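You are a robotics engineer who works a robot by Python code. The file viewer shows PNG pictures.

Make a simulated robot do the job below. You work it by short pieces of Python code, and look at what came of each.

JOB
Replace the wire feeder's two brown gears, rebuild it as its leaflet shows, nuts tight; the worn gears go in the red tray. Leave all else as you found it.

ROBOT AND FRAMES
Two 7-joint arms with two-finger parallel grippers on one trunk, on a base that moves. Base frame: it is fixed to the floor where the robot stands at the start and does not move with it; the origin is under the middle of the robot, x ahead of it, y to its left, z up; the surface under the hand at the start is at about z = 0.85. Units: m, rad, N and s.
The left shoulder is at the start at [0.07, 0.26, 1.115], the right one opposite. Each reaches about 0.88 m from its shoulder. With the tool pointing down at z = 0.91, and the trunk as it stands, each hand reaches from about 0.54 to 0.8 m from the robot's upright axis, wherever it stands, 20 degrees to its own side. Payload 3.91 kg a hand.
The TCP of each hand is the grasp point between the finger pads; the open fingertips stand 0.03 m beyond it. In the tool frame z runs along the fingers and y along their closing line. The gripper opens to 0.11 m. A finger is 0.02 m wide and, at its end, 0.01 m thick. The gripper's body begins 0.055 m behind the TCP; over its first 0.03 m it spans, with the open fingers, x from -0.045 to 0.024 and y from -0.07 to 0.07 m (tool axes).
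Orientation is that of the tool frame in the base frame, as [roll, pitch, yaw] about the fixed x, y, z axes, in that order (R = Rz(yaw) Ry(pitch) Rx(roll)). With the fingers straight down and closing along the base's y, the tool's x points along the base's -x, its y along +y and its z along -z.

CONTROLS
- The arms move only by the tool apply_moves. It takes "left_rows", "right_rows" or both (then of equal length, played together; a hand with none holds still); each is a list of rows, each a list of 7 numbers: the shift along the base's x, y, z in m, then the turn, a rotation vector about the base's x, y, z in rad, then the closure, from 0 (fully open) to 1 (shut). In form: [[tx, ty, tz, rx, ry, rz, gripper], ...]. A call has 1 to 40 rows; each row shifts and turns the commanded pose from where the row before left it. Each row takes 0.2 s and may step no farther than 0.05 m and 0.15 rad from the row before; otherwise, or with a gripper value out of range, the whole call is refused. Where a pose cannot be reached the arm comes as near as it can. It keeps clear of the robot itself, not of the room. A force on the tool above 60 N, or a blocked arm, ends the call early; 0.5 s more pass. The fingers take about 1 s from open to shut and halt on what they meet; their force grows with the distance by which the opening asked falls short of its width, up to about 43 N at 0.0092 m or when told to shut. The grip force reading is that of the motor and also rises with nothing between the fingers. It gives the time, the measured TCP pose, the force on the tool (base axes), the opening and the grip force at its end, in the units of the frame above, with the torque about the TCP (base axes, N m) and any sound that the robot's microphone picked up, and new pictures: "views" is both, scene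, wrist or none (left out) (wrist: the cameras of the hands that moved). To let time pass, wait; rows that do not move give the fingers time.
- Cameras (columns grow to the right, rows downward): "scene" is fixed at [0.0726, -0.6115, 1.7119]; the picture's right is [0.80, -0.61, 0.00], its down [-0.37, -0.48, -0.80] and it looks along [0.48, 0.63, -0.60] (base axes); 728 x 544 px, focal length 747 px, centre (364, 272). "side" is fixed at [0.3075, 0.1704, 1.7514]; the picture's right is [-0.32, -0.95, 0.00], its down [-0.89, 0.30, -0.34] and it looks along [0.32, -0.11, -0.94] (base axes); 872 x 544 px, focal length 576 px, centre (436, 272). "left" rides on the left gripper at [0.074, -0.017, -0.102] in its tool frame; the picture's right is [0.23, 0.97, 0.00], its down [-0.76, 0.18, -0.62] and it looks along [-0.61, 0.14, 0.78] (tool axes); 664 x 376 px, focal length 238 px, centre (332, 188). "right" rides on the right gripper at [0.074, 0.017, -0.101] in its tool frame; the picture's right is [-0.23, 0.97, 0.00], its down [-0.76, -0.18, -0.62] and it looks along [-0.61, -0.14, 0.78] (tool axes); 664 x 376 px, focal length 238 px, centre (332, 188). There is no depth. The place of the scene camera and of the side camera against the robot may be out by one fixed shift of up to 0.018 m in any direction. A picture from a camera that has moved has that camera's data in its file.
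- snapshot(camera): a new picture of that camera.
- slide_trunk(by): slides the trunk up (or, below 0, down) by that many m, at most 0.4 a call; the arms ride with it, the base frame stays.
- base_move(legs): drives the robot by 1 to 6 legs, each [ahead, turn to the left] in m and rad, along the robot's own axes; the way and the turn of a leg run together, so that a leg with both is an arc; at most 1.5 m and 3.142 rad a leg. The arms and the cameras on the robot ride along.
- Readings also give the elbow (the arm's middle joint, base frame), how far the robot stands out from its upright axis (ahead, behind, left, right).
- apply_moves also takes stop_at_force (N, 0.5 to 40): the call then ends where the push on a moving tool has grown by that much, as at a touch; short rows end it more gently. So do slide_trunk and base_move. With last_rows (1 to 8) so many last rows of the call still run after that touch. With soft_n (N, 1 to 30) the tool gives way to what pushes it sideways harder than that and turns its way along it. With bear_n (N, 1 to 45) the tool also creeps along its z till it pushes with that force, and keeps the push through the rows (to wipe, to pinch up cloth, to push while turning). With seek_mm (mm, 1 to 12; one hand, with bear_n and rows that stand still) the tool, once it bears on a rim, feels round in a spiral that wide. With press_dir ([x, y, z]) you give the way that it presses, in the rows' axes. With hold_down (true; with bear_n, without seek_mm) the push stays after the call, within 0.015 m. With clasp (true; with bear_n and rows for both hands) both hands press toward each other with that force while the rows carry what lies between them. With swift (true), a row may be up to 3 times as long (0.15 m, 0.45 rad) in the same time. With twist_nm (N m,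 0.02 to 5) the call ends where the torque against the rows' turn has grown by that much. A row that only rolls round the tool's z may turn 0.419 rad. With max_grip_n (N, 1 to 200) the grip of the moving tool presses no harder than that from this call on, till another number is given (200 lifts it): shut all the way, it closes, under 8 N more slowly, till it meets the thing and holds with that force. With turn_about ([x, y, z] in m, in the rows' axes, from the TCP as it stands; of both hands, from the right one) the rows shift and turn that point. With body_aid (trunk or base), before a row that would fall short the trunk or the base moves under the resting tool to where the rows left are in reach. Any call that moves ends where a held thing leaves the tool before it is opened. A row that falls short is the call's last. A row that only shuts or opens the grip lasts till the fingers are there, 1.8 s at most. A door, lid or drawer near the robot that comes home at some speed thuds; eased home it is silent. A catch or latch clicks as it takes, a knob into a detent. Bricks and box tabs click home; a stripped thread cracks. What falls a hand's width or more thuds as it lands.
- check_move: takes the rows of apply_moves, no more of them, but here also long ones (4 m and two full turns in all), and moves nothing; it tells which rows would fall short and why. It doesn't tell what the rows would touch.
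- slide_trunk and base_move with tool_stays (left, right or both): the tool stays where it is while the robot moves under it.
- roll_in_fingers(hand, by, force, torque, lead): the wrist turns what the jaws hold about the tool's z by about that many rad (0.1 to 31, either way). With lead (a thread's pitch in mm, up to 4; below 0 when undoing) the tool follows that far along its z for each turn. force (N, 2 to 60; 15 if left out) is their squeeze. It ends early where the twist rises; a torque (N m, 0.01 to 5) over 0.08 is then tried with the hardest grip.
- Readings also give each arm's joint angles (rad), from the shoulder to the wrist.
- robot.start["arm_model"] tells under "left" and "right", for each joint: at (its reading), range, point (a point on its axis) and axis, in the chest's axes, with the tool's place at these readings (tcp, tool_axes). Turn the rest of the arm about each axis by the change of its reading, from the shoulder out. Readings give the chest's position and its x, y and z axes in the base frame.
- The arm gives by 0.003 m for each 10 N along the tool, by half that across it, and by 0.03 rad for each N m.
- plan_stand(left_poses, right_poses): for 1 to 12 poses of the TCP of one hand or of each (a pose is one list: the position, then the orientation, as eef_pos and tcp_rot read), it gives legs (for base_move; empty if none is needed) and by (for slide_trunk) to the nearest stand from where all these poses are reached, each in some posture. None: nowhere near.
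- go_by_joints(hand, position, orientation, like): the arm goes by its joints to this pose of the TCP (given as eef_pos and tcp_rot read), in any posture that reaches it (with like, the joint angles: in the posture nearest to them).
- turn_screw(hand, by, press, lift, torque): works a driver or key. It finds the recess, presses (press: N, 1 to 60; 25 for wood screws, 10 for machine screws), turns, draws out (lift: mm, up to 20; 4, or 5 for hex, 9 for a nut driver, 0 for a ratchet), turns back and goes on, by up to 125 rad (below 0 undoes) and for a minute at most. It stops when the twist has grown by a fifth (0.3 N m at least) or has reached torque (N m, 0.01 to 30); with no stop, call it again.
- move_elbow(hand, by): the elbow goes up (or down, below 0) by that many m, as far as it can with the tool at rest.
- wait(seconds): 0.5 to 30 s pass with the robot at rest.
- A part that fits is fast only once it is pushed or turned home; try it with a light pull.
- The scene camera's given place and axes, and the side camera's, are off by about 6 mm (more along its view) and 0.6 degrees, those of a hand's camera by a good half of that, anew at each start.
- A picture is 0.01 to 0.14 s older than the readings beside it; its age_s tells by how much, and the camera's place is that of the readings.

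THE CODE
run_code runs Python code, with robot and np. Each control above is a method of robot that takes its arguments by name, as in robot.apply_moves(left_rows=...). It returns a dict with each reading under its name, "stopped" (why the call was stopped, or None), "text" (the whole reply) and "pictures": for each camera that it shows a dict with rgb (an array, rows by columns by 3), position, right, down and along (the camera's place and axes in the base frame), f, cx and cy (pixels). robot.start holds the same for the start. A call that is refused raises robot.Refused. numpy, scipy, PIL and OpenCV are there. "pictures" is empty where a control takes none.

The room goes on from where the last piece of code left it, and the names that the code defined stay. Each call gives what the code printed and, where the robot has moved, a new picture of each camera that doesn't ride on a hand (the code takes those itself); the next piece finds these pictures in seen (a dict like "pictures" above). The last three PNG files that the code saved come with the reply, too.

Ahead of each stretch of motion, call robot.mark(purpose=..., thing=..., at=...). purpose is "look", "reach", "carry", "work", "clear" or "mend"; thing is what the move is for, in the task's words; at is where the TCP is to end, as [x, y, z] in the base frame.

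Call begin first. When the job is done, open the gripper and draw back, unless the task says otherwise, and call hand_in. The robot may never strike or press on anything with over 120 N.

Request:
begin()

```text
The code runs in /workdir/runs/start0.
time: 0.0
left_eef_pos: [0.4868, 0.3579, 1.0488]
left_tcp_rot: [-3.141, 0.002, 3.141]
left_wrist_force: [-0.1, -0.5, -0.9]
left_ft_torque: [0.02, 0.0, -0.01]
left_grip_width: 0.1099
left_grasp_force: 0.0
left_joint angles: [2.36, 0.754, -2.124, 1.838, -1.459, 0.536, 2.525]
left_elbow: [0.2887, 0.5031, 1.3122]
right_eef_pos: [0.5229, -0.0647, 1.0749]
right_tcp_rot: [-3.142, 0.001, -3.141]
right_wrist_force: [-0.1, 1.5, -0.9]
right_ft_torque: [0.03, 0.04, -0.01]
right_grip_width: 0.1101
right_grasp_force: 0.1
right_joint angles: [2.52, -0.051, -2.454, 1.62, -0.581, 0.908, -3.011]
right_elbow: [0.3082, -0.2206, 1.4087]
trunk travel left (down, up): [-0.625, 0.315]
robot x, y, heading: [-0.0013, -0.0019, 0.0]
stands out: [0.57, 0.284, 0.581, 0.325]
chest position: [0.0007, 0.0012, 1.1146]
chest axes: [[1.0, 0.0, -0.0002], [0.0, 1.0, -0.0002], [0.0002, 0.0002, 1.0]]
at 0 s; pictures: scene, side
```

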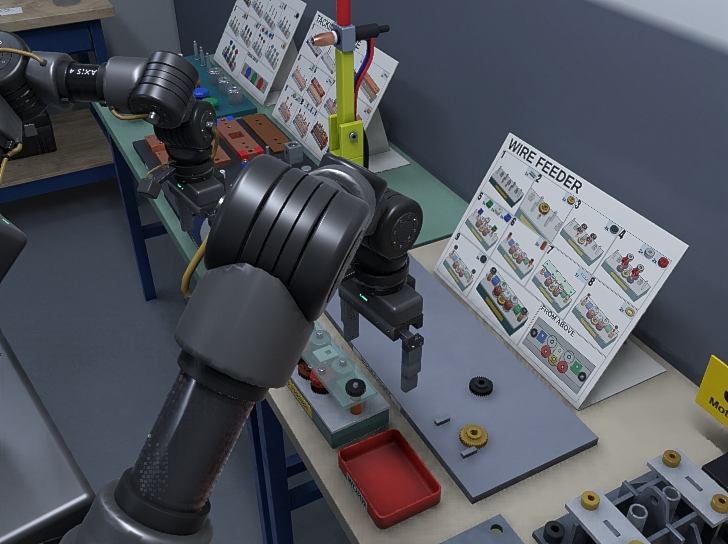

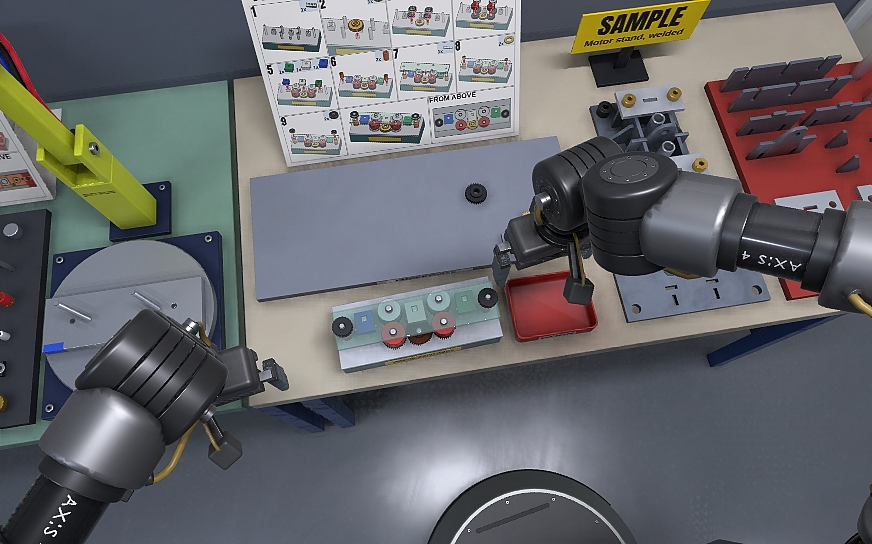

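```python
import numpy as np, cv2
from PIL import Image
print(robot.start.keys())
print(robot.start["arm_model"])
P={}
for c in ["scene","side","left","right"]:
    r=robot.snapshot(camera=c)
    P[c]=r["pictures"][c]
    print(c,{k:v for k,v in P[c].items() if k!='rgb'})
def save(img,name,box=None,s=1):
    im=Image.fromarray(np.asarray(img).astype(np.uint8))
    if box: im=im.crop(box)
    if s!=1: im=im.resize((int(im.width*s),int(im.height*s)),Image.LANCZOS)
    im.save(name)
save(P['left']['rgb'],'l.png',s=2)
save(P['right']['rgb'],'r.png',s=2)
save(P['scene']['rgb'],'leaf.png',(430,120,700,420),4)
```

```text
dict_keys(['stopped', 'text', 'time', 'left_eef_pos', 'left_tcp_rot', 'left_wrist_force', 'left_ft_torque', 'left_grip_width', 'left_grasp_force', 'left_joint angles', 'left_elbow', 'right_eef_pos', 'right_tcp_rot', 'right_wrist_force', 'right_ft_torque', 'right_grip_width', 'right_grasp_force', 'right_joint angles', 'right_elbow', 'trunk travel left (down, up)', 'robot x, y, heading', 'stands out', 'chest position', 'chest axes', 'pictures', 'arm_model'])
{'left': {'at': [2.36003, 0.75346, -2.12441, 1.83731, -1.45997, 0.53599, 2.52584], 'range': [[-1.15192, 2.96706], [-0.40143, 2.56563], [-2.56563, 2.56563], [0.03491, 2.51327], [-1.46608, 1.46608], [-2.00713, 2.00713], [-3.00197, 3.00197]], 'point': [[0.0698, 0.1876, 0.0001], [0.0698, 0.26, 0.0001], [0.1281, 0.3376, 0.0589], [0.2884, 0.4996, 0.1974], [0.4541, 0.3343, 0.1912], [0.4865, 0.3572, 0.1246], [0.4865, 0.3572, 0.0696]], 'axis': [[0.0, -1.0, -0.0002], [-0.71, -0.0001, 0.7042], [-0.5136, -0.6841, -0.5179], [0.3506, 0.3836, -0.8544], [-0.7017, -0.4966, -0.5109], [-0.5776, 0.8163, -0.0001], [-0.0003, -0.0001, 1.0]], 'slides': [False, False, False, False, False, False, False], 'tcp': [0.4865, 0.3572, -0.0654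], 'tool_axes': [[-1.0, -0.0001, -0.0003], [-0.0001, 1.0, 0.0001], [0.0003, 0.0001, -1.0]]}, 'right': {'at': [2.52095, -0.05044, -2.45376, 1.61967, -0.58154, 0.90809, -3.00999], 'range': [[-1.15192, 2.96706], [-0.40143, 2.56563], [-2.56563, 2.56563], [0.03491, 2.51327], [-1.46608, 1.46608], [-2.00713, 2.00713], [-3.00197, 3.00197]], 'point': [[0.0698, -0.188, 0.0001], [0.0698, -0.2603, 0.0], [0.1357, -0.2546, 0.0923], [0.3084, -0.2217, 0.2928], [0.4622, -0.0727, 0.1979], [0.5228, -0.0647, 0.1502], [0.5228, -0.0647, 0.0952]], 'axis': [[0.0, -1.0, -0.0002], [0.8136, 0.0001, -0.5814], [0.5807, 0.0502, 0.8126], [-0.5392, 0.7716, 0.3376], [0.6098, 0.0811, 0.7884], [-0.1314, 0.9913, -0.0003], [0.0003, -0.0003, -1.0]], 'slides': [False, False, False, False, False, False, False], 'tcp': [0.5228, -0.0648, -0.0398], 'tool_axes': [[-1.0, -0.0002, -0.0003], [-0.0002, 1.0, -0.0003], [0.0003, -0.0003, -1.0]]}}
scene {'position': array([ 0.0726, -0.6115,  1.7119]), 'right': array([ 0.7954, -0.6061,  0.    ]), 'down': array([-0.3662, -0.4806, -0.7968]), 'along': array([ 0.4829,  0.6338, -0.6043]), 'f': 747.3, 'cx': 364.0, 'cy': 272.0, 'age_s': 0.015}
side {'position': array([0.3075, 0.1704, 1.7514]), 'right': array([-0.3183, -0.948 ,  0.    ]), 'down': array([-0.8911,  0.2992, -0.3411]), 'along': array([ 0.3234, -0.1086, -0.94  ]), 'f': 576.0, 'cx': 436.0, 'cy': 272.0, 'age_s': 0.02}
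left {'position': array([0.4127, 0.3394, 1.1502]), 'right': array([-2.265e-01,  9.740e-01, -4.000e-04]), 'down': array([0.7607, 0.1773, 0.6244]), 'along': array([ 0.6082,  0.1411, -0.7811]), 'f': 238.4, 'cx': 332.0, 'cy': 188.0, 'age_s': 0.03}
right {'position': array([ 0.4494, -0.047 ,  1.1766]), 'right': array([2.267e-01, 9.740e-01, 8.000e-04]), 'down': array([ 0.7619, -0.1779,  0.6228]), 'along': array([ 0.6068, -0.1407, -0.7823]), 'f': 238.4, 'cx': 332.0, 'cy': 188.0, 'age_s': 0.03}
at 0 s; pictures: l.png, r.png, leaf.png
```

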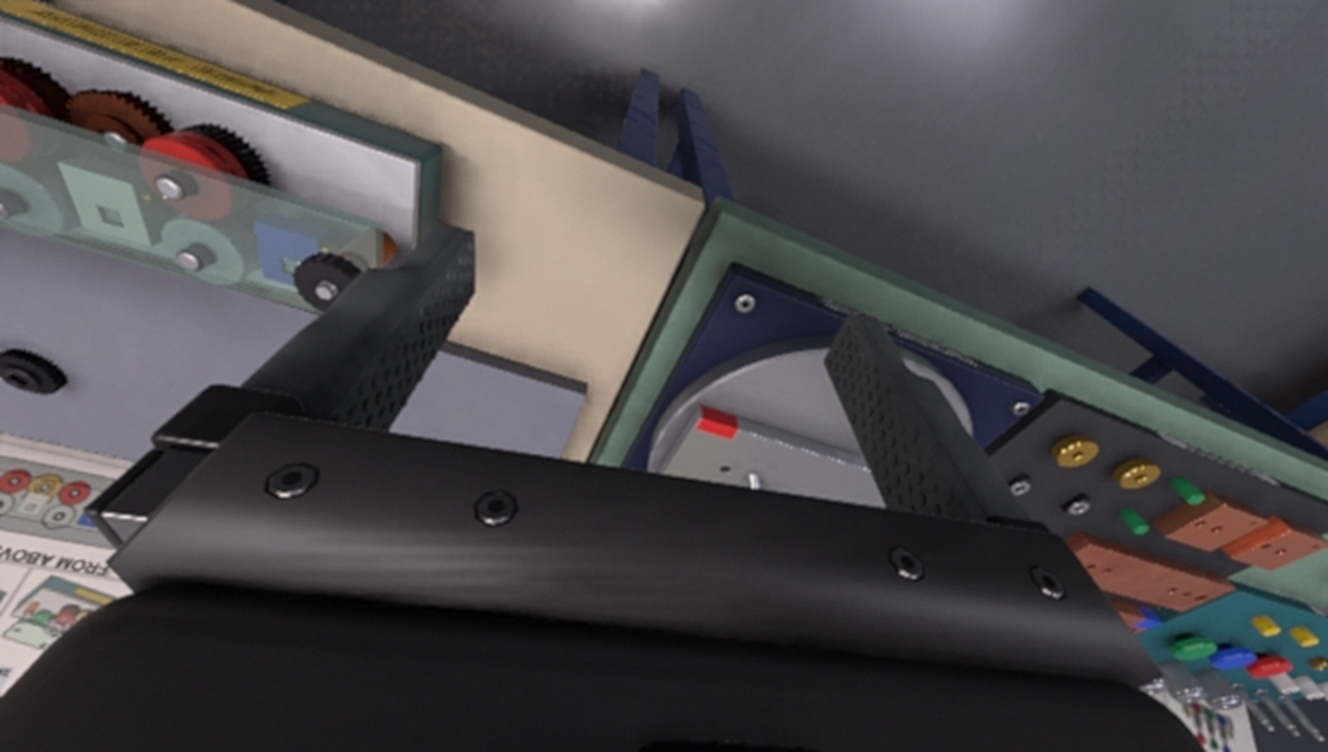

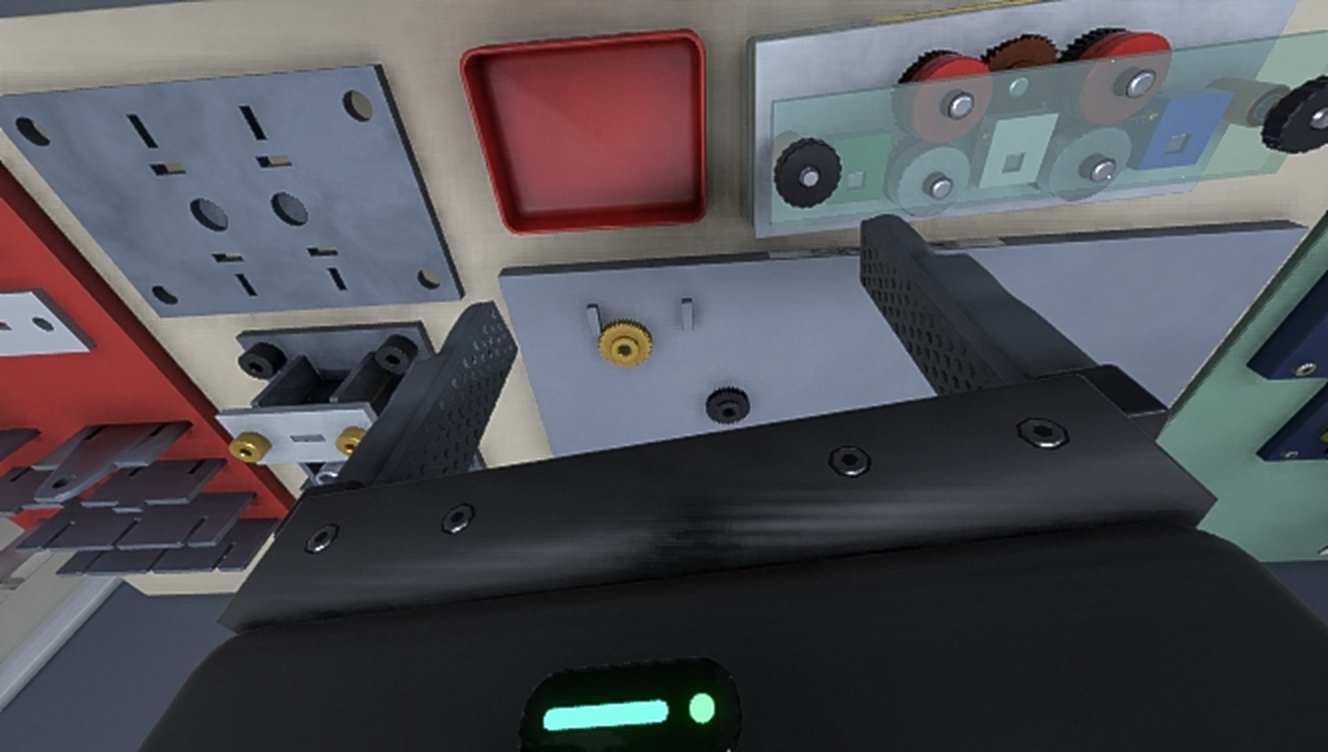

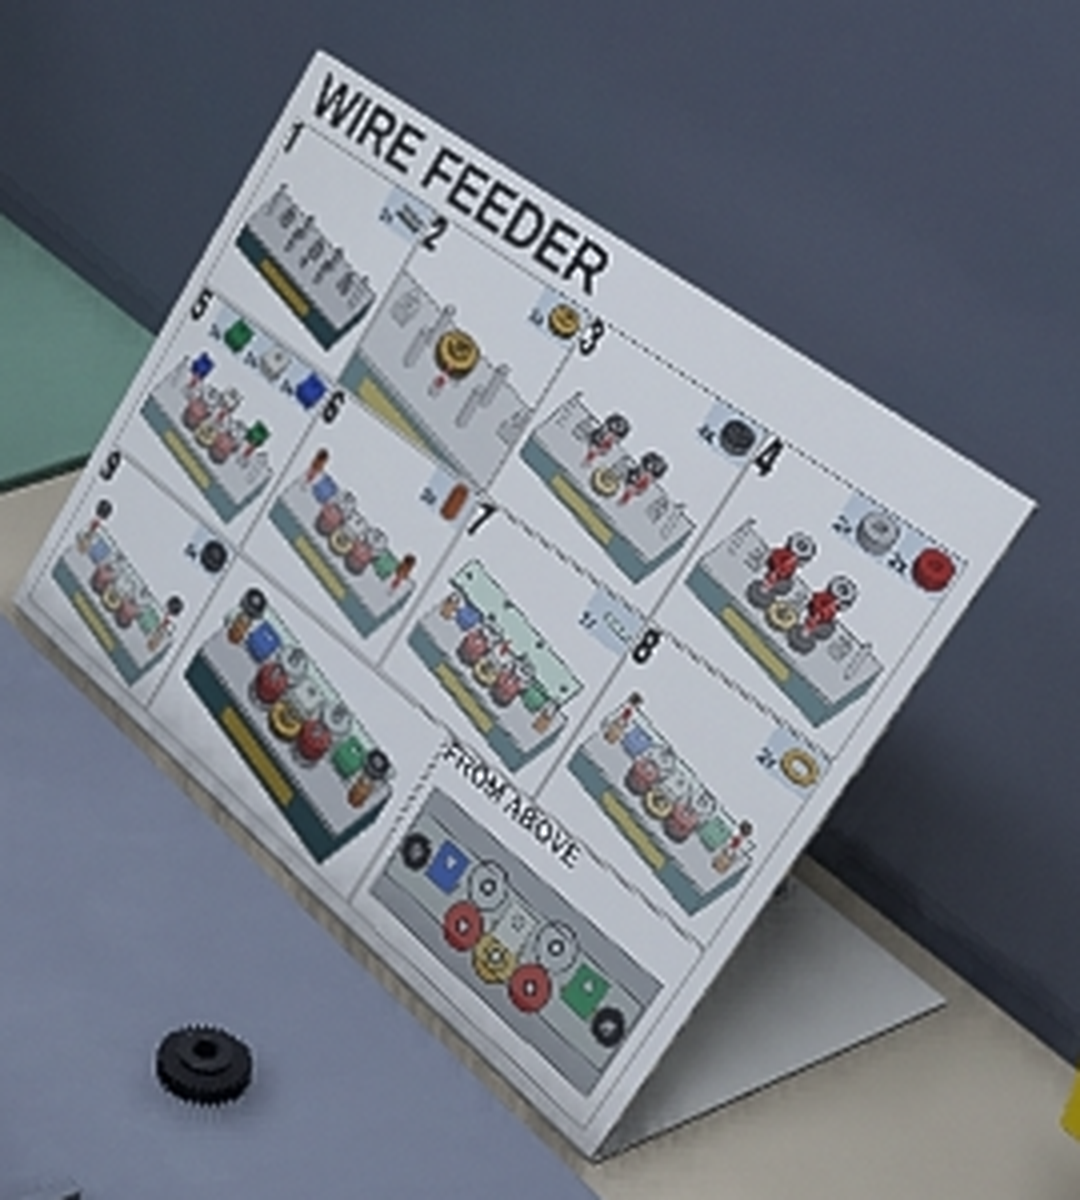

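```python
def avg(c,n=8):
    ims=[];
    for i in range(n):
        p=robot.snapshot(camera=c)["pictures"][c]; ims.append(p['rgb'].astype(np.float32))
    p=dict(p); p['rgb']=np.mean(ims,0); return p
A={c:avg(c) for c in ["scene","side","left","right"]}
save(A['side']['rgb'],'a.png',(240,0,540,175),5)
save(A['side']['rgb'],'b.png',(320,255,520,385),7)
save(A['scene']['rgb'],'c.png',(270,300,530,540),5)
```

```text
at 0 s; pictures: a.png, b.png, c.png
```

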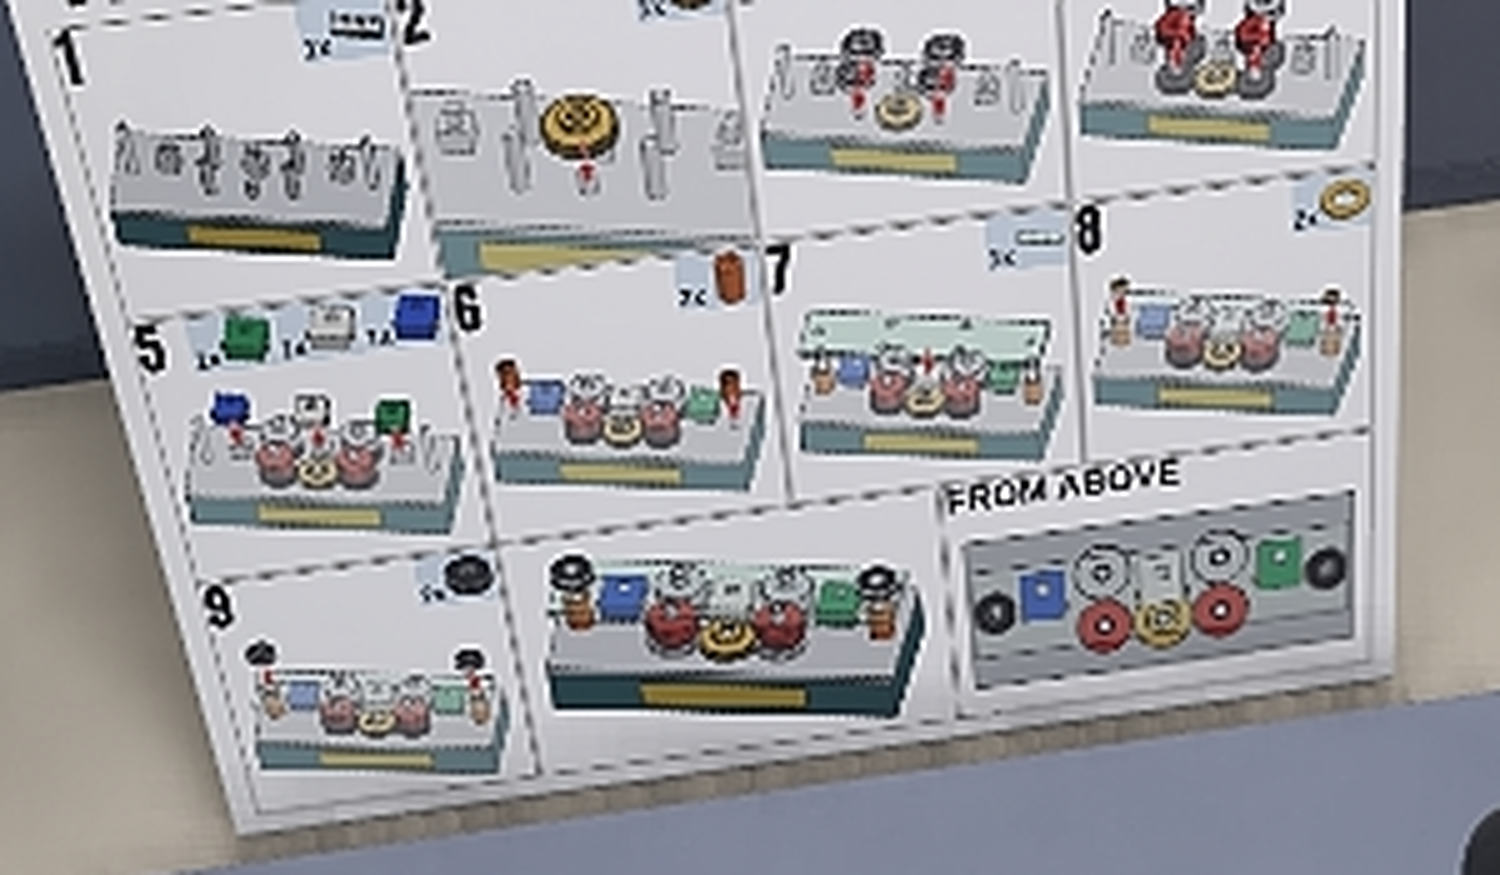

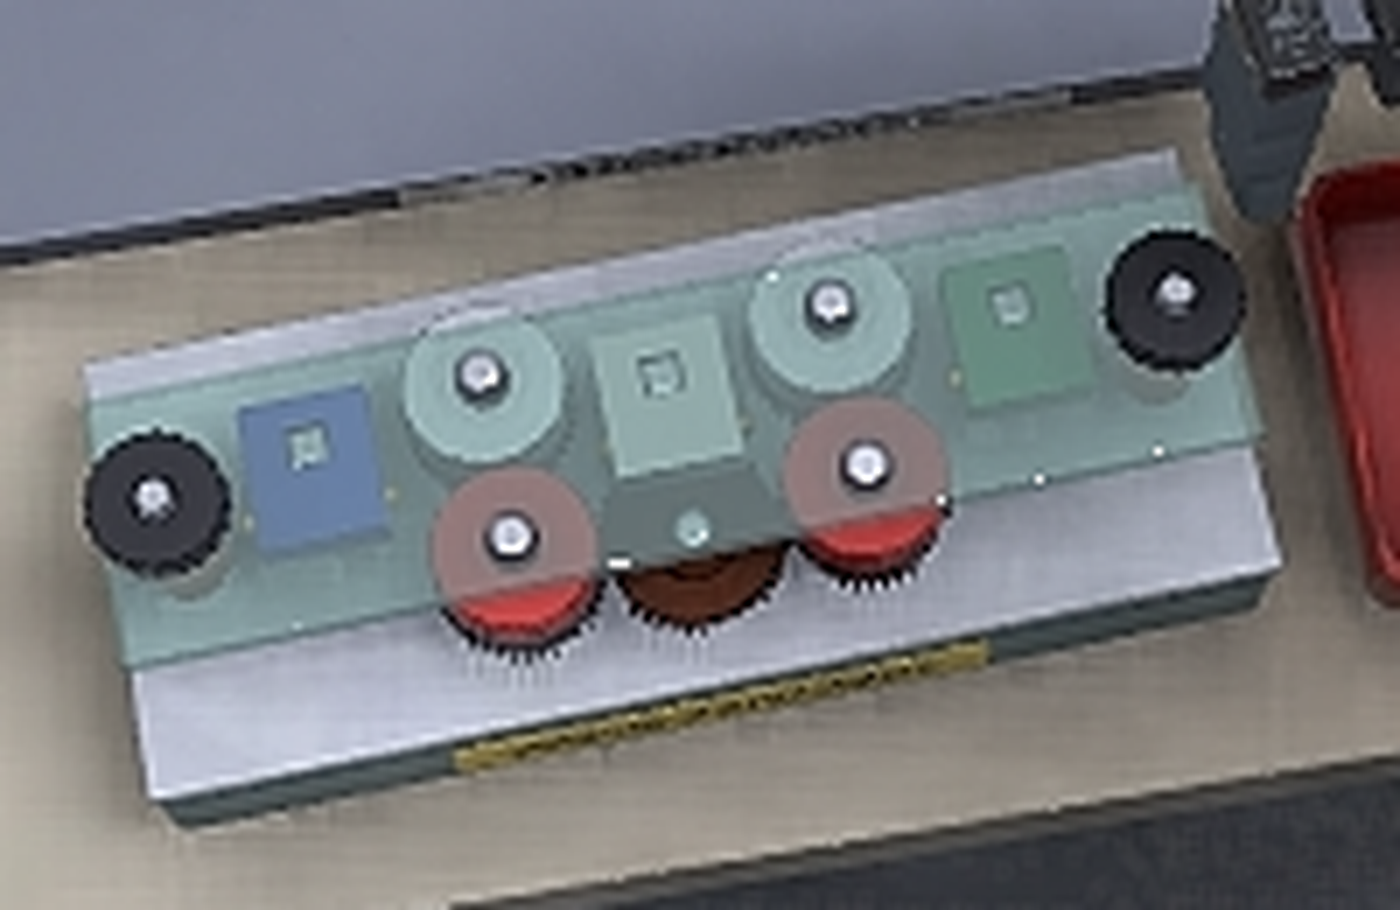

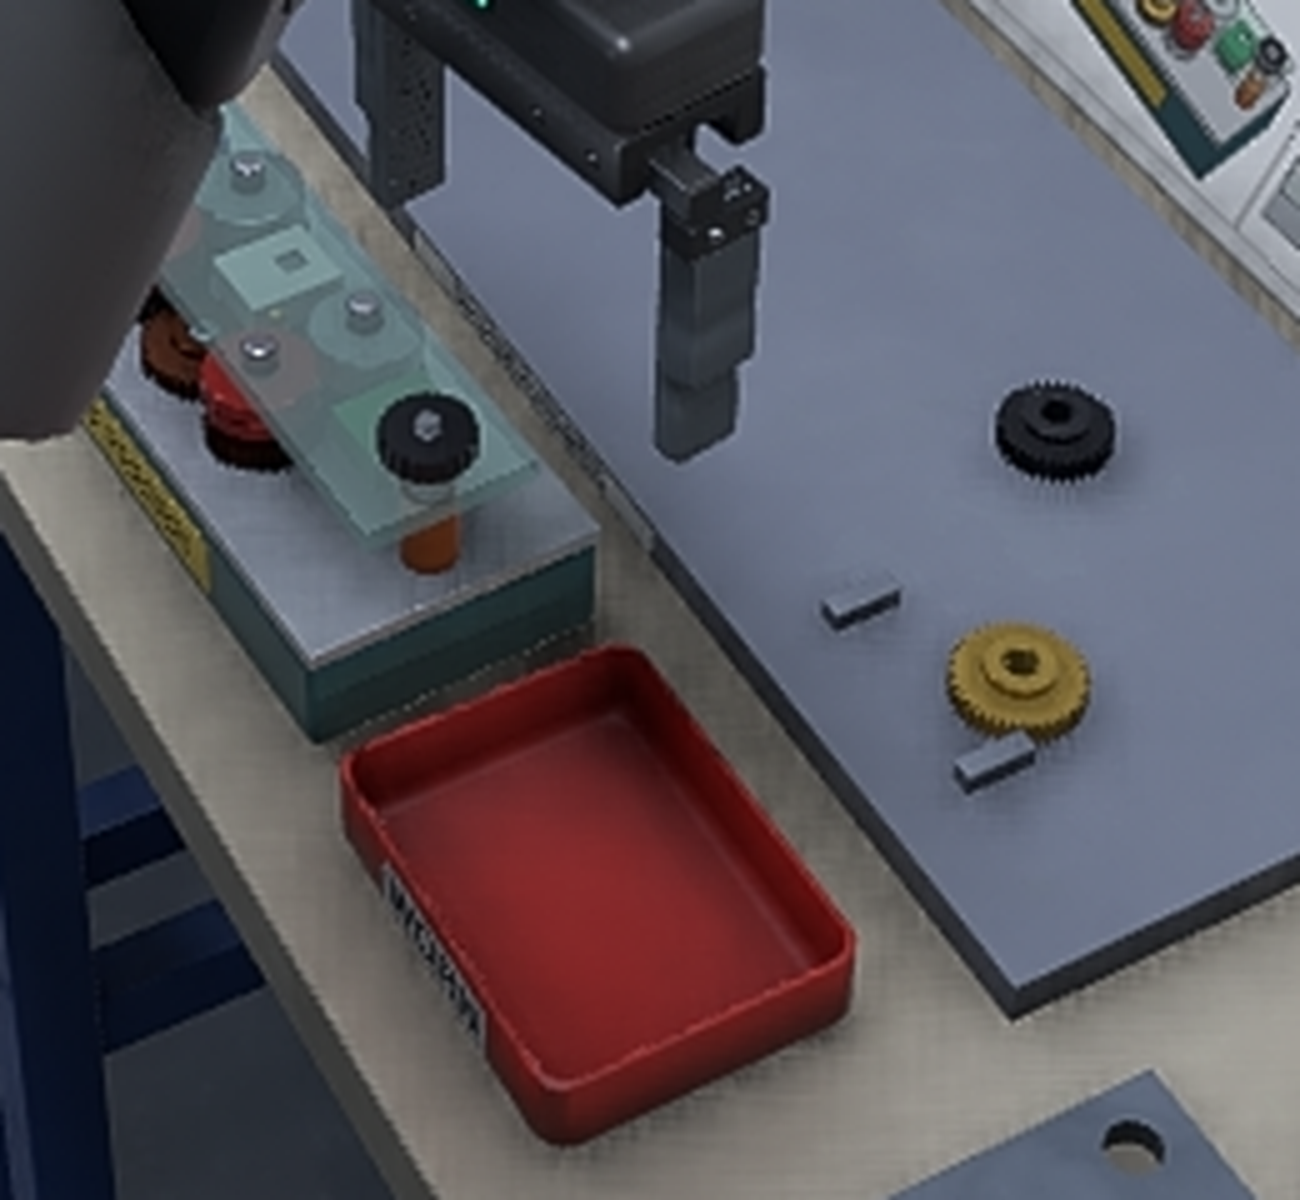

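```python
import time
def gam(img,g=0.7): return (255*(np.clip(img,0,255)/255.)**g)
save(gam(A['right']['rgb']),'a.png',(370,0,664,130),5)
save(gam(A['left']['rgb']),'b.png',(0,0,260,210),5)
save(gam(A['right']['rgb']),'c.png',(240,120,420,230),7)
```

```text
at 0 s; pictures: a.png, b.png, c.png
```

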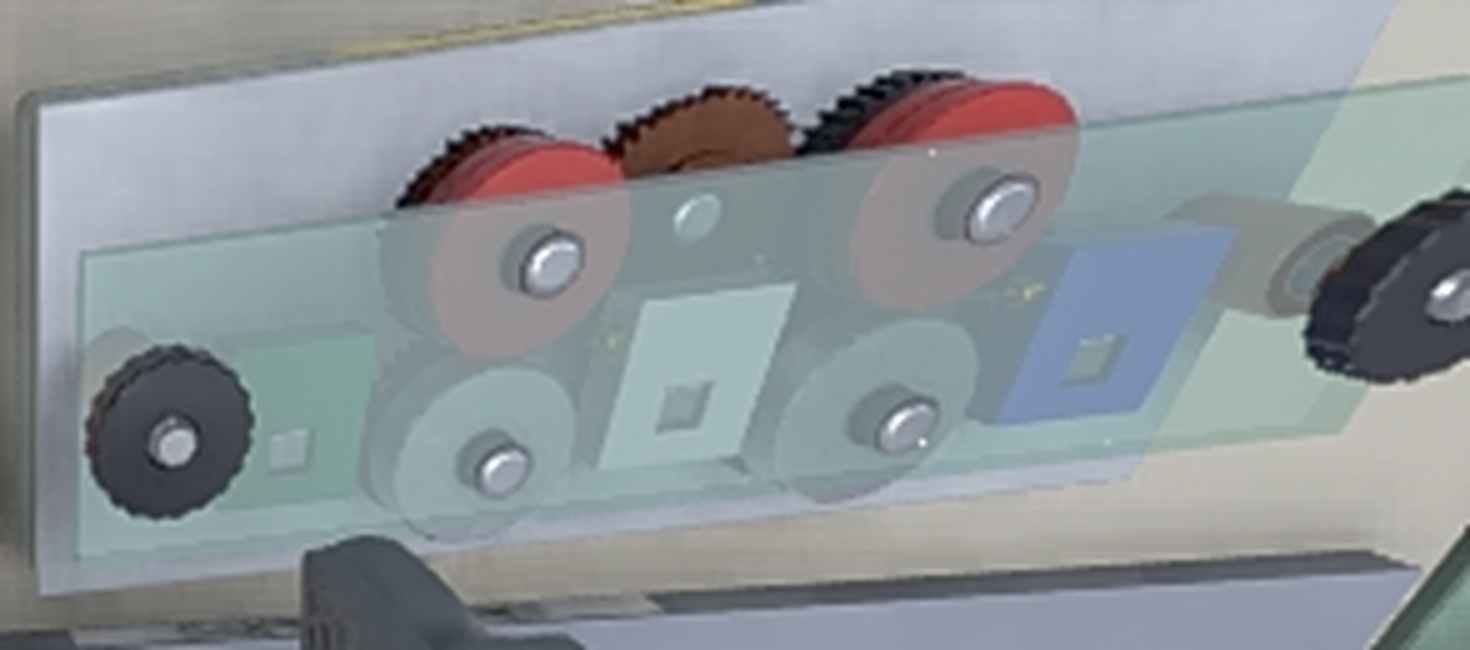

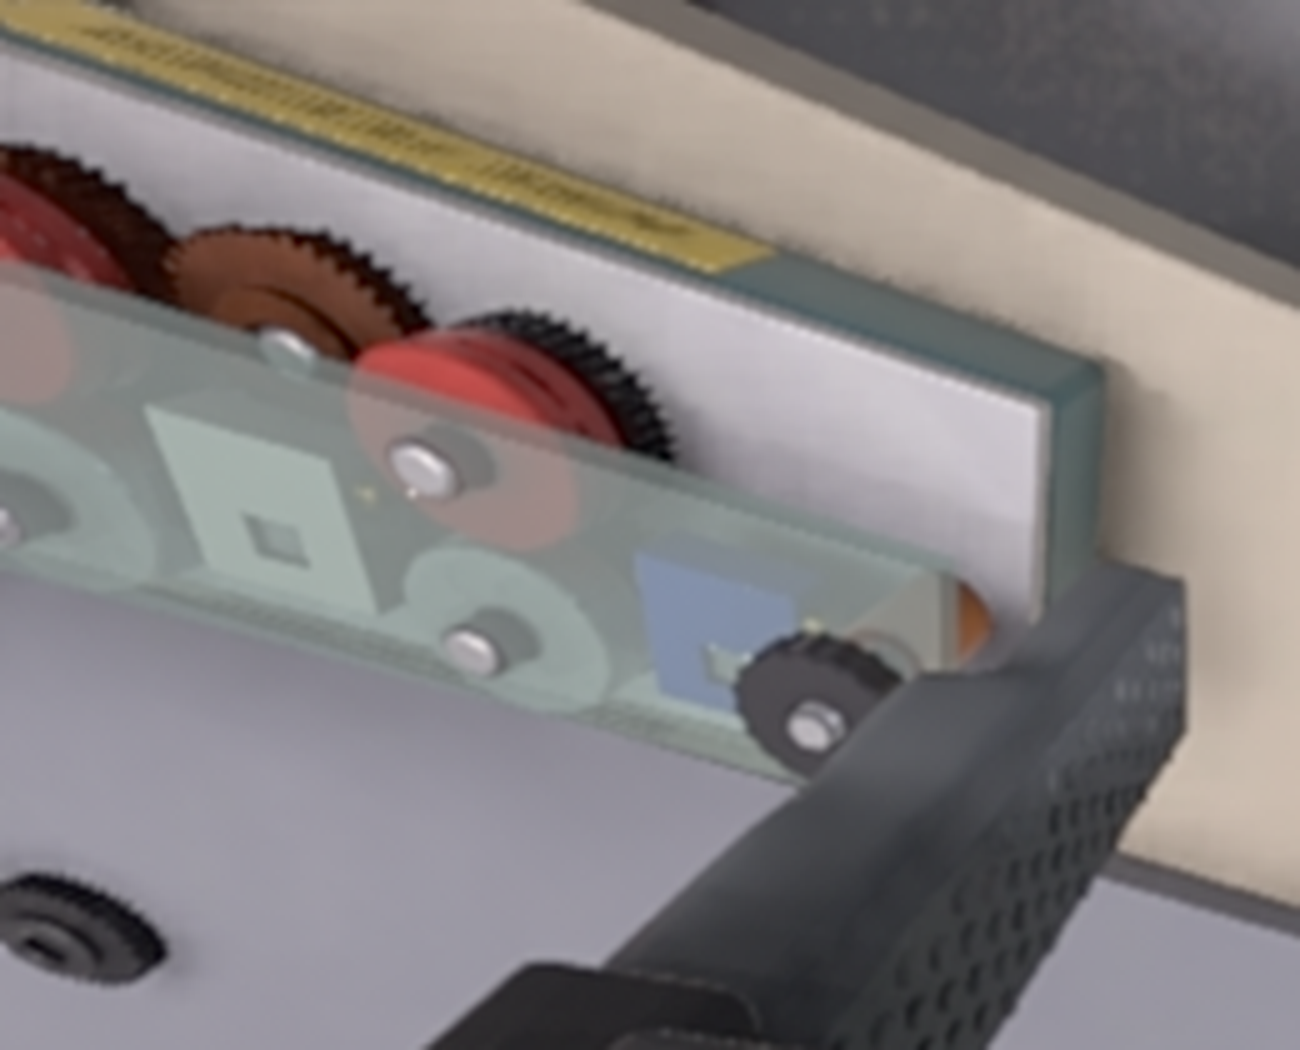

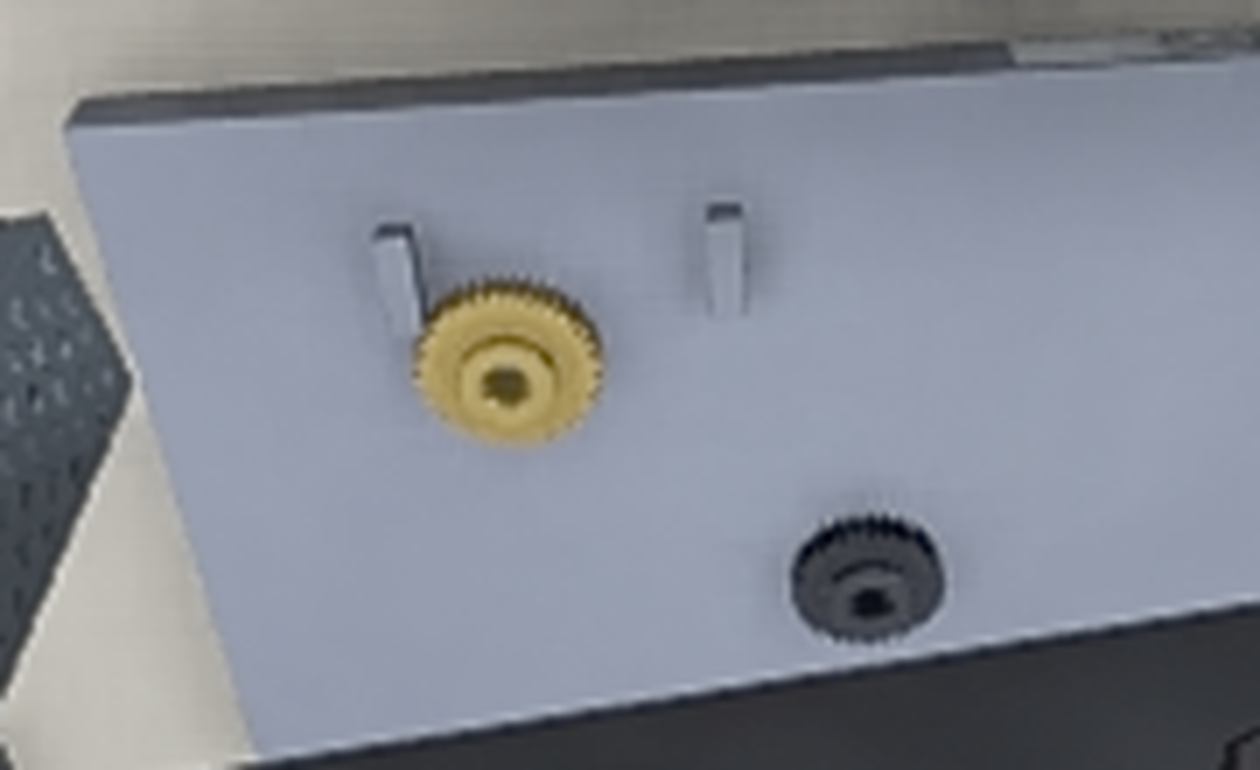

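```python
from scipy.optimize import least_squares
from scipy.spatial.transform import Rotation as Rot
def camR(p): 
    R=np.array([p['right'],p['down'],p['along']],float).T
    U,_,Vt=np.linalg.svd(R); return U@Vt
def proj(p,X,d=None):
    R=camR(p); c=np.array(p['position'],float)
    if d is not None:
        c=c+R@d[:3]; R=R@Rot.from_rotvec(d[3:6]).as_matrix()
    Y=(np.atleast_2d(X)-c)@R
    uv=np.c_[p['cx']+p['f']*Y[:,0]/Y[:,2],p['cy']+p['f']*Y[:,1]/Y[:,2]]
    return uv if np.ndim(X)>1 else uv[0]
def ray(p,uv,d=None):
    R=camR(p); c=np.array(p['position'],float)
    if d is not None:
        c=c+R@d[:3]; R=R@Rot.from_rotvec(d[3:6]).as_matrix()
    v=R@np.array([(uv[0]-p['cx'])/p['f'],(uv[1]-p['cy'])/p['f'],1]); return c,v/np.linalg.norm(v)
def onz(p,uv,z,d=None):
    c,v=ray(p,uv,d); return c+v*(z-c[2])/v[2]
def Z(o,s,dct): return {k:(o[0]+v[0]/s,o[1]+v[1]/s) for k,v in dct.items()}
obs={}
obs['right']={**Z((370,0),5,dict(NR=(173,445),FR=(552,265),FL=(1003,210),BR=(503,470),BL=(908,425),C=(696,217),pFR=(38,105),pBR=(40,595),pBL=(1128,478),cFR=(84,252),wFR=(645,298),wFL=(797,283),wBL=(742,455),wBR=(598,468))),
  **Z((240,120),7,dict(Y=(507,384),K=(871,602),mFR=(66,130)))}
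obs['left']=Z((0,0),5,dict(FL=(420,468),BL=(472,652),NL=(815,729),C=(287,350),pFL=(1045,402),cFL=(945,572),wFR=(146,405),wFL=(328,458),wBL=(378,615),wBR=(208,572),K=(45,948)))
obs['side']=Z((320,255),7,dict(NL=(153,497),NR=(1176,290),FL=(511,536),FR=(867,464),BL=(482,372),BR=(831,301),C=(693,529),pBL=(84,366),pBR=(1174,149),pFR=(1281,566),pFL=(149,798),cFL=(127,665),cFR=(1262,436),wFL=(618,478),wFR=(745,453),wBR=(716,314),wBL=(591,338)))
obs['side']['K']=(476.3,191.5)
obs['scene']=Z((270,300),5,dict(NR=(428,420),FR=(260,348),BR=(362,305),BL=(247,167),pFR=(312,665),pBR=(598,527),Y=(1020,661),K=(1055,410),mFR=(1015,990),cFR=(366,540),wFL=(214,261),wFR=(256,309),wBR=(343,277),wBL=(302,229)))
cams=list(obs); names=sorted({k for c in obs for k in obs[c]})
def tri(rays):
    M=np.zeros((3,3));b=np.zeros(3)
    for c,v in rays:
        Q=np.eye(3)-np.outer(v,v);M+=Q;b+=Q@c
    return np.linalg.solve(M,b)
X0=np.array([tri([ray(A[c],obs[c][n]) for c in cams if n in obs[c]]) for n in names])
sig={'right':(0.002,0.004),'left':(0.002,0.004),'side':(0.01,0.008),'scene':(0.01,0.008)}
def res(x):
    D=x[:24].reshape(4,6);X=x[24:].reshape(-1,3);r=[]
    for i,c in enumerate(cams):
        for n,uv in obs[c].items(): r+=list((proj(A[c],X[names.index(n)],D[i])-uv)/0.4)
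        r+=list(D[i,:3]/sig[c][0])+list(D[i,3:]/sig[c][1])
    return np.array(r)
s=least_squares(res,np.r_[np.zeros(24),X0.ravel()],loss='soft_l1')
np.set_printoptions(precision=4,suppress=True,linewidth=160)
D=dict(zip(cams,s.x[:24].reshape(4,6)));X=dict(zip(names,s.x[24:].reshape(-1,3)))
print(D);print(np.sqrt(np.mean(s.fun**2)))
for n in names: print(n,X[n])
```

```text
{'right': array([ 0.0003,  0.0006, -0.002 ,  0.0008, -0.0025, -0.0008]), 'left': array([ 0.0001, -0.001 ,  0.0016, -0.0018,  0.0009, -0.0002]), 'side': array([ 0.0155, -0.0087,  0.0028, -0.    , -0.0008,  0.0001]), 'scene': array([ 0.0029, -0.0006, -0.0008,  0.0171, -0.0021,  0.0057])}
0.5801699965896981
BL [0.5597 0.1431 0.9382]
BR [0.5508 0.0686 0.9384]
C [0.5196 0.1101 0.9141]
FL [0.5243 0.1473 0.9383]
FR [0.5154 0.0728 0.9381]
K [ 0.7236 -0.0563  0.8873]
NL [0.5504 0.2143 0.9558]
NR [0.5249 0.0019 0.9575]
Y [ 0.6441 -0.1228  0.8862]
cFL [0.5248 0.2306 0.935 ]
cFR [ 0.495  -0.0077  0.9365]
mFR [ 0.5731 -0.1964  0.8702]
pBL [0.6008 0.225  0.9006]
pBR [ 0.5712 -0.019   0.9027]
pFL [0.5028 0.2367 0.9002]
pFR [ 0.475  -0.0083  0.8992]
wBL [0.5625 0.1191 0.9287]
wBR [0.5592 0.0919 0.9287]
wFL [0.5317 0.1225 0.9281]
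wFR [0.5285 0.0957 0.928 ]
at 0 s; pictures: none, as the robot has not moved
```

```python
th=np.arctan2(0.0089+0.0089+0.0255,0.0745*2+0.2124); print(np.degrees(th))
def pose(p,yaw): return list(map(float,p))+[np.pi,0,float(np.pi+yaw)]
q=np.pi/2
Rp=[pose((0.525,0.002,0.975),-th),pose((0.525,0.002,0.975),-th-q),pose((0.52,0.11,0.933),-th-q),pose((0.52,0.11,0.933),-th),pose((0.515,0.073,0.935),-th),pose((0.5,-0.09,0.90),-th),pose((0.644,-0.123,0.902),-th),pose((0.724,-0.056,0.902),-th),pose((0.545,0.107,0.945),-th),pose((0.524,0.147,0.945),-th)]
Lp=[pose((0.55,0.214,0.975),-th),pose((0.55,0.214,0.975),-th-q),pose((0.537,0.108,0.96),-th-q),pose((0.68,0.25,0.902),-th)]
r=robot.plan_stand(left_poses=Lp,right_poses=Rp); print(r['text'])
st=robot.start
for hand,PP in (('right',Rp),('left',Lp)):
    for p in PP:
        d=np.array(p[:3])-np.array(st[hand+'_eef_pos'])
        r=robot.check_move(**{hand+'_rows':[list(d)+[0,0,p[5]-np.pi,0.5]]})
        print(hand,np.round(p,3),r['text'])
for nm,uv in dict(mFL=(257,298),mBL=(250,179),mBR=(556,137)).items(): print(nm,onz(A['side'],uv,0.870,D['side']))
for nm,uv in dict(t1=(505,280),t2=(519,339),t3=(599,326)).items(): print(nm,onz(A['side'],uv,0.885,D['side']))
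```

```text
6.832145601737735
legs: [[0.0, 0.785], [0.1061, 0.0], [0.0, -0.785]]
by: 0.0
right [0.525 0.002 0.975 3.142 0.    3.022] every row is in reach
right [0.525 0.002 0.975 3.142 0.    1.452] every row is in reach
right [0.52  0.11  0.933 3.142 0.    1.452] every row is in reach
right [0.52  0.11  0.933 3.142 0.    3.022] right hand would fall short: row 1 (row 1: the arm would meet the robot's body; short by 0.055 m and 0.017 rad; another posture of the arm reaches the last pose; with body_aid the robot looks for a place from which the rows are in reach)
right [0.515 0.073 0.935 3.142 0.    3.022] every row is in reach
right [ 0.5   -0.09   0.9    3.142  0.     3.022] every row is in reach
right [ 0.644 -0.123  0.902  3.142  0.     3.022] right hand would fall short: row 1 (row 1: joint 3, 7 at its end (1 is at the shoulder); short by 0.143 m and 0.07 rad; another posture of the arm reaches the last pose; with body_aid the robot looks for a place from which the rows are in reach)
right [ 0.724 -0.056  0.902  3.142  0.     3.022] right hand would fall short: row 1 (row 1: joint 3, 7 at its end (1 is at the shoulder); short by 0.2 m and 0.087 rad; another posture of the arm reaches the last pose; with body_aid the robot looks for a place from which the rows are in reach)
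right [0.545 0.107 0.945 3.142 0.    3.022] right hand would fall short: row 1 (row 1: the arm would meet the robot's body; short by 0.052 m and 0.017 rad; another posture of the arm reaches the last pose; with body_aid the robot looks for a place from which the rows are in reach)
right [0.524 0.147 0.945 3.142 0.    3.022] right hand would fall short: row 1 (row 1: the arm would meet the robot's body; short by 0.095 m and 0.035 rad; no clear posture reaches the last pose from here; it does with the base 0.1 m ahead and 0.0 to the left and the trunk moved by 0.15; it does with the tool turned by [0.209, 0.157, 0.0] rad about the base axes; with body_aid the robot looks for a place from which the rows are in reach)
left [0.55  0.214 0.975 3.142 0.    3.022] every row is in reach
left [0.55  0.214 0.975 3.142 0.    1.452] every row is in reach
left [0.537 0.108 0.96  3.142 0.    1.452] every row is in reach
left [0.68  0.25  0.902 3.142 0.    3.022] every row is in reach
mFL [0.6641 0.3376 0.87  ]
mBL [0.8796 0.3022 0.87  ]
mBR [ 0.7891 -0.2322  0.87  ]
t1 [ 0.5618 -0.0466  0.885 ]
t2 [ 0.4653 -0.0327  0.885 ]
t3 [ 0.445  -0.1576  0.885 ]
at 0 s; pictures: scene, side
```

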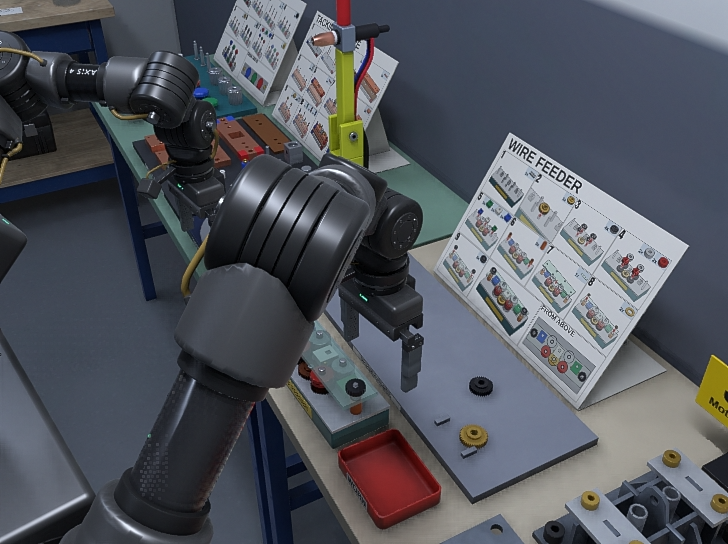

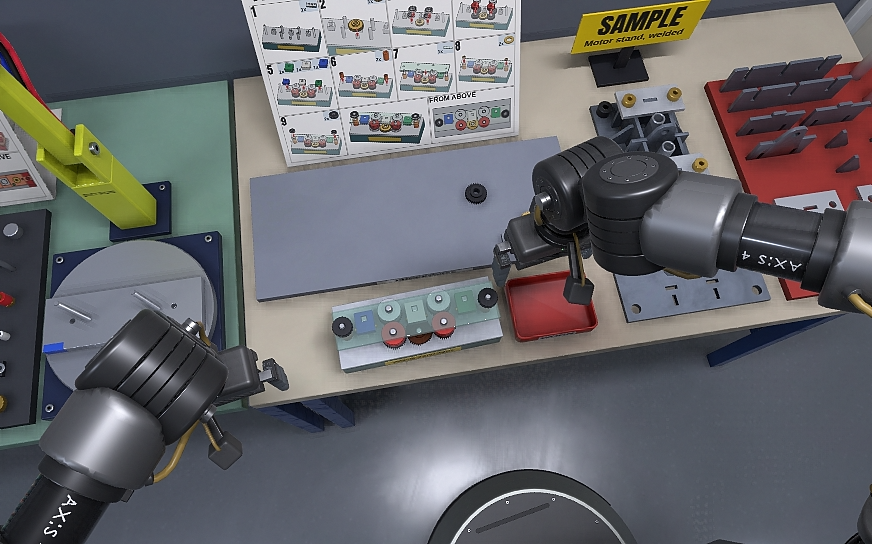

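```python
pts=dict(nut=(0.525,0.002,0.975),C=(0.52,0.11,0.933),FR=(0.515,0.073,0.933),W=(0.545,0.107,0.945),FL=(0.524,0.147,0.945),tray=(0.5,-0.09,0.90),Y=(0.644,-0.123,0.902),K=(0.724,-0.056,0.902),m1=(0.66,0.05,0.9),m2=(0.74,0.05,0.9))
for hand in ('right','left'):
  for n,p in pts.items():
    out=[]
    for yw in (0,-0.4,-0.8,-1.2,-q,-2.2,-np.pi):
        d=np.array(p)-np.array(st[hand+'_eef_pos'])
        r=robot.check_move(**{hand+'_rows':[list(d)+[0,0,yw-th,0.5]]})
        t=r['text']; out.append('ok' if 'every row' in t else t[t.find('row 1: ')+7:][:28])
    print(hand,n,out)
```

```text
right nut ['ok', 'ok', 'ok', 'ok', 'ok', 'ok', 'ok']
right C ['the arm would meet the robot', 'the arm would meet the robot', 'the arm would meet the robot', 'the arm would meet the robot', 'ok', 'ok', 'ok']
right FR ['ok', 'ok', 'ok', 'ok', 'ok', 'ok', 'ok']
right W ['the arm would meet the robot', 'the arm would meet the robot', 'the arm would meet the robot', 'the arm would meet the robot', 'the arm would meet the robot', 'the arm would meet the robot', 'ok']
right FL ['the arm would meet the robot', 'the arm would meet the robot', 'the arm would meet the robot', 'the arm would meet the robot', 'the arm would meet the robot', 'the arm would meet the robot', 'the arm would meet the robot']
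right tray ['ok', 'ok', 'ok', 'ok', 'ok', 'ok', 'ok']
right Y ['joint 3, 7 at its end (1 is ', 'ok', 'ok', 'ok', 'ok', 'ok', 'ok']
right K ['joint 3, 7 at its end (1 is ', 'joint 3, 7 at its end (1 is ', 'joint 3, 7 at its end (1 is ', 'joint 3 at its end (1 is at ', 'joint 3 at its end (1 is at ', 'joint 3 at its end (1 is at ', 'joint 3 at its end (1 is at ']
right m1 ['joint 3, 7 at its end (1 is ', 'joint 2, 3 at its end (1 is ', 'joint 2, 3 at its end (1 is ', 'joint 2, 3 at its end (1 is ', 'joint 2, 3 at its end (1 is ', 'joint 2, 3 at its end (1 is ', 'joint 2, 3 at its end (1 is ']
right m2 ['joint 3, 7 at its end (1 is ', 'joint 3, 7 at its end (1 is ', 'joint 2, 3, 7 at its end (1 ', 'joint 2, 3 at its end (1 is ', 'joint 2, 3 at its end (1 is ', 'joint 2, 3 at its end (1 is ', 'joint 2, 3 at its end (1 is ']
left nut ['the arm would meet the other', 'the arm would meet the other', 'the arm would meet the other', 'the arm would meet the other', 'the arm would meet the other', 'the arm would meet the other', 'the arm would meet the other']
left C ['ok', 'ok', 'ok', 'ok', 'ok', 'ok', 'ok']
left FR ['ok', 'ok', 'ok', 'ok', 'ok', 'ok', 'ok']
left W ['ok', 'ok', 'ok', 'ok', 'ok', 'ok', 'ok']
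left FL ['ok', 'ok', 'ok', 'ok', 'ok', 'ok', 'ok']
left tray ['joint 5, 7 at its end (1 is ', 'the arm would meet the other', 'the arm would meet the other', 'the arm would meet the other', 'the arm would meet the other', 'the arm would meet the other', 'the arm would meet the other']
left Y ['the arm would meet the other', 'the arm would meet the other', 'the arm would meet the other', 'the arm would meet the other', 'the arm would meet the other', 'the arm would meet the other', 'the arm would meet the other']
left K ['joint 3 at its end (1 is at ', 'joint 3 at its end (1 is at ', 'joint 3 at its end (1 is at ', 'joint 3 at its end (1 is at ', 'joint 3 at its end (1 is at ', 'joint 3 at its end (1 is at ', 'joint 3 at its end (1 is at ']
left m1 ['ok', 'ok', 'ok', 'ok', 'ok', 'ok', 'ok']
left m2 ['joint 3 at its end (1 is at ', 'joint 3 at its end (1 is at ', 'joint 3 at its end (1 is at ', 'joint 3 at its end (1 is at ', 'joint 3 at its end (1 is at ', 'joint 3 at its end (1 is at ', 'joint 3 at its end (1 is at ']
at 0 s; pictures: scene, side
```

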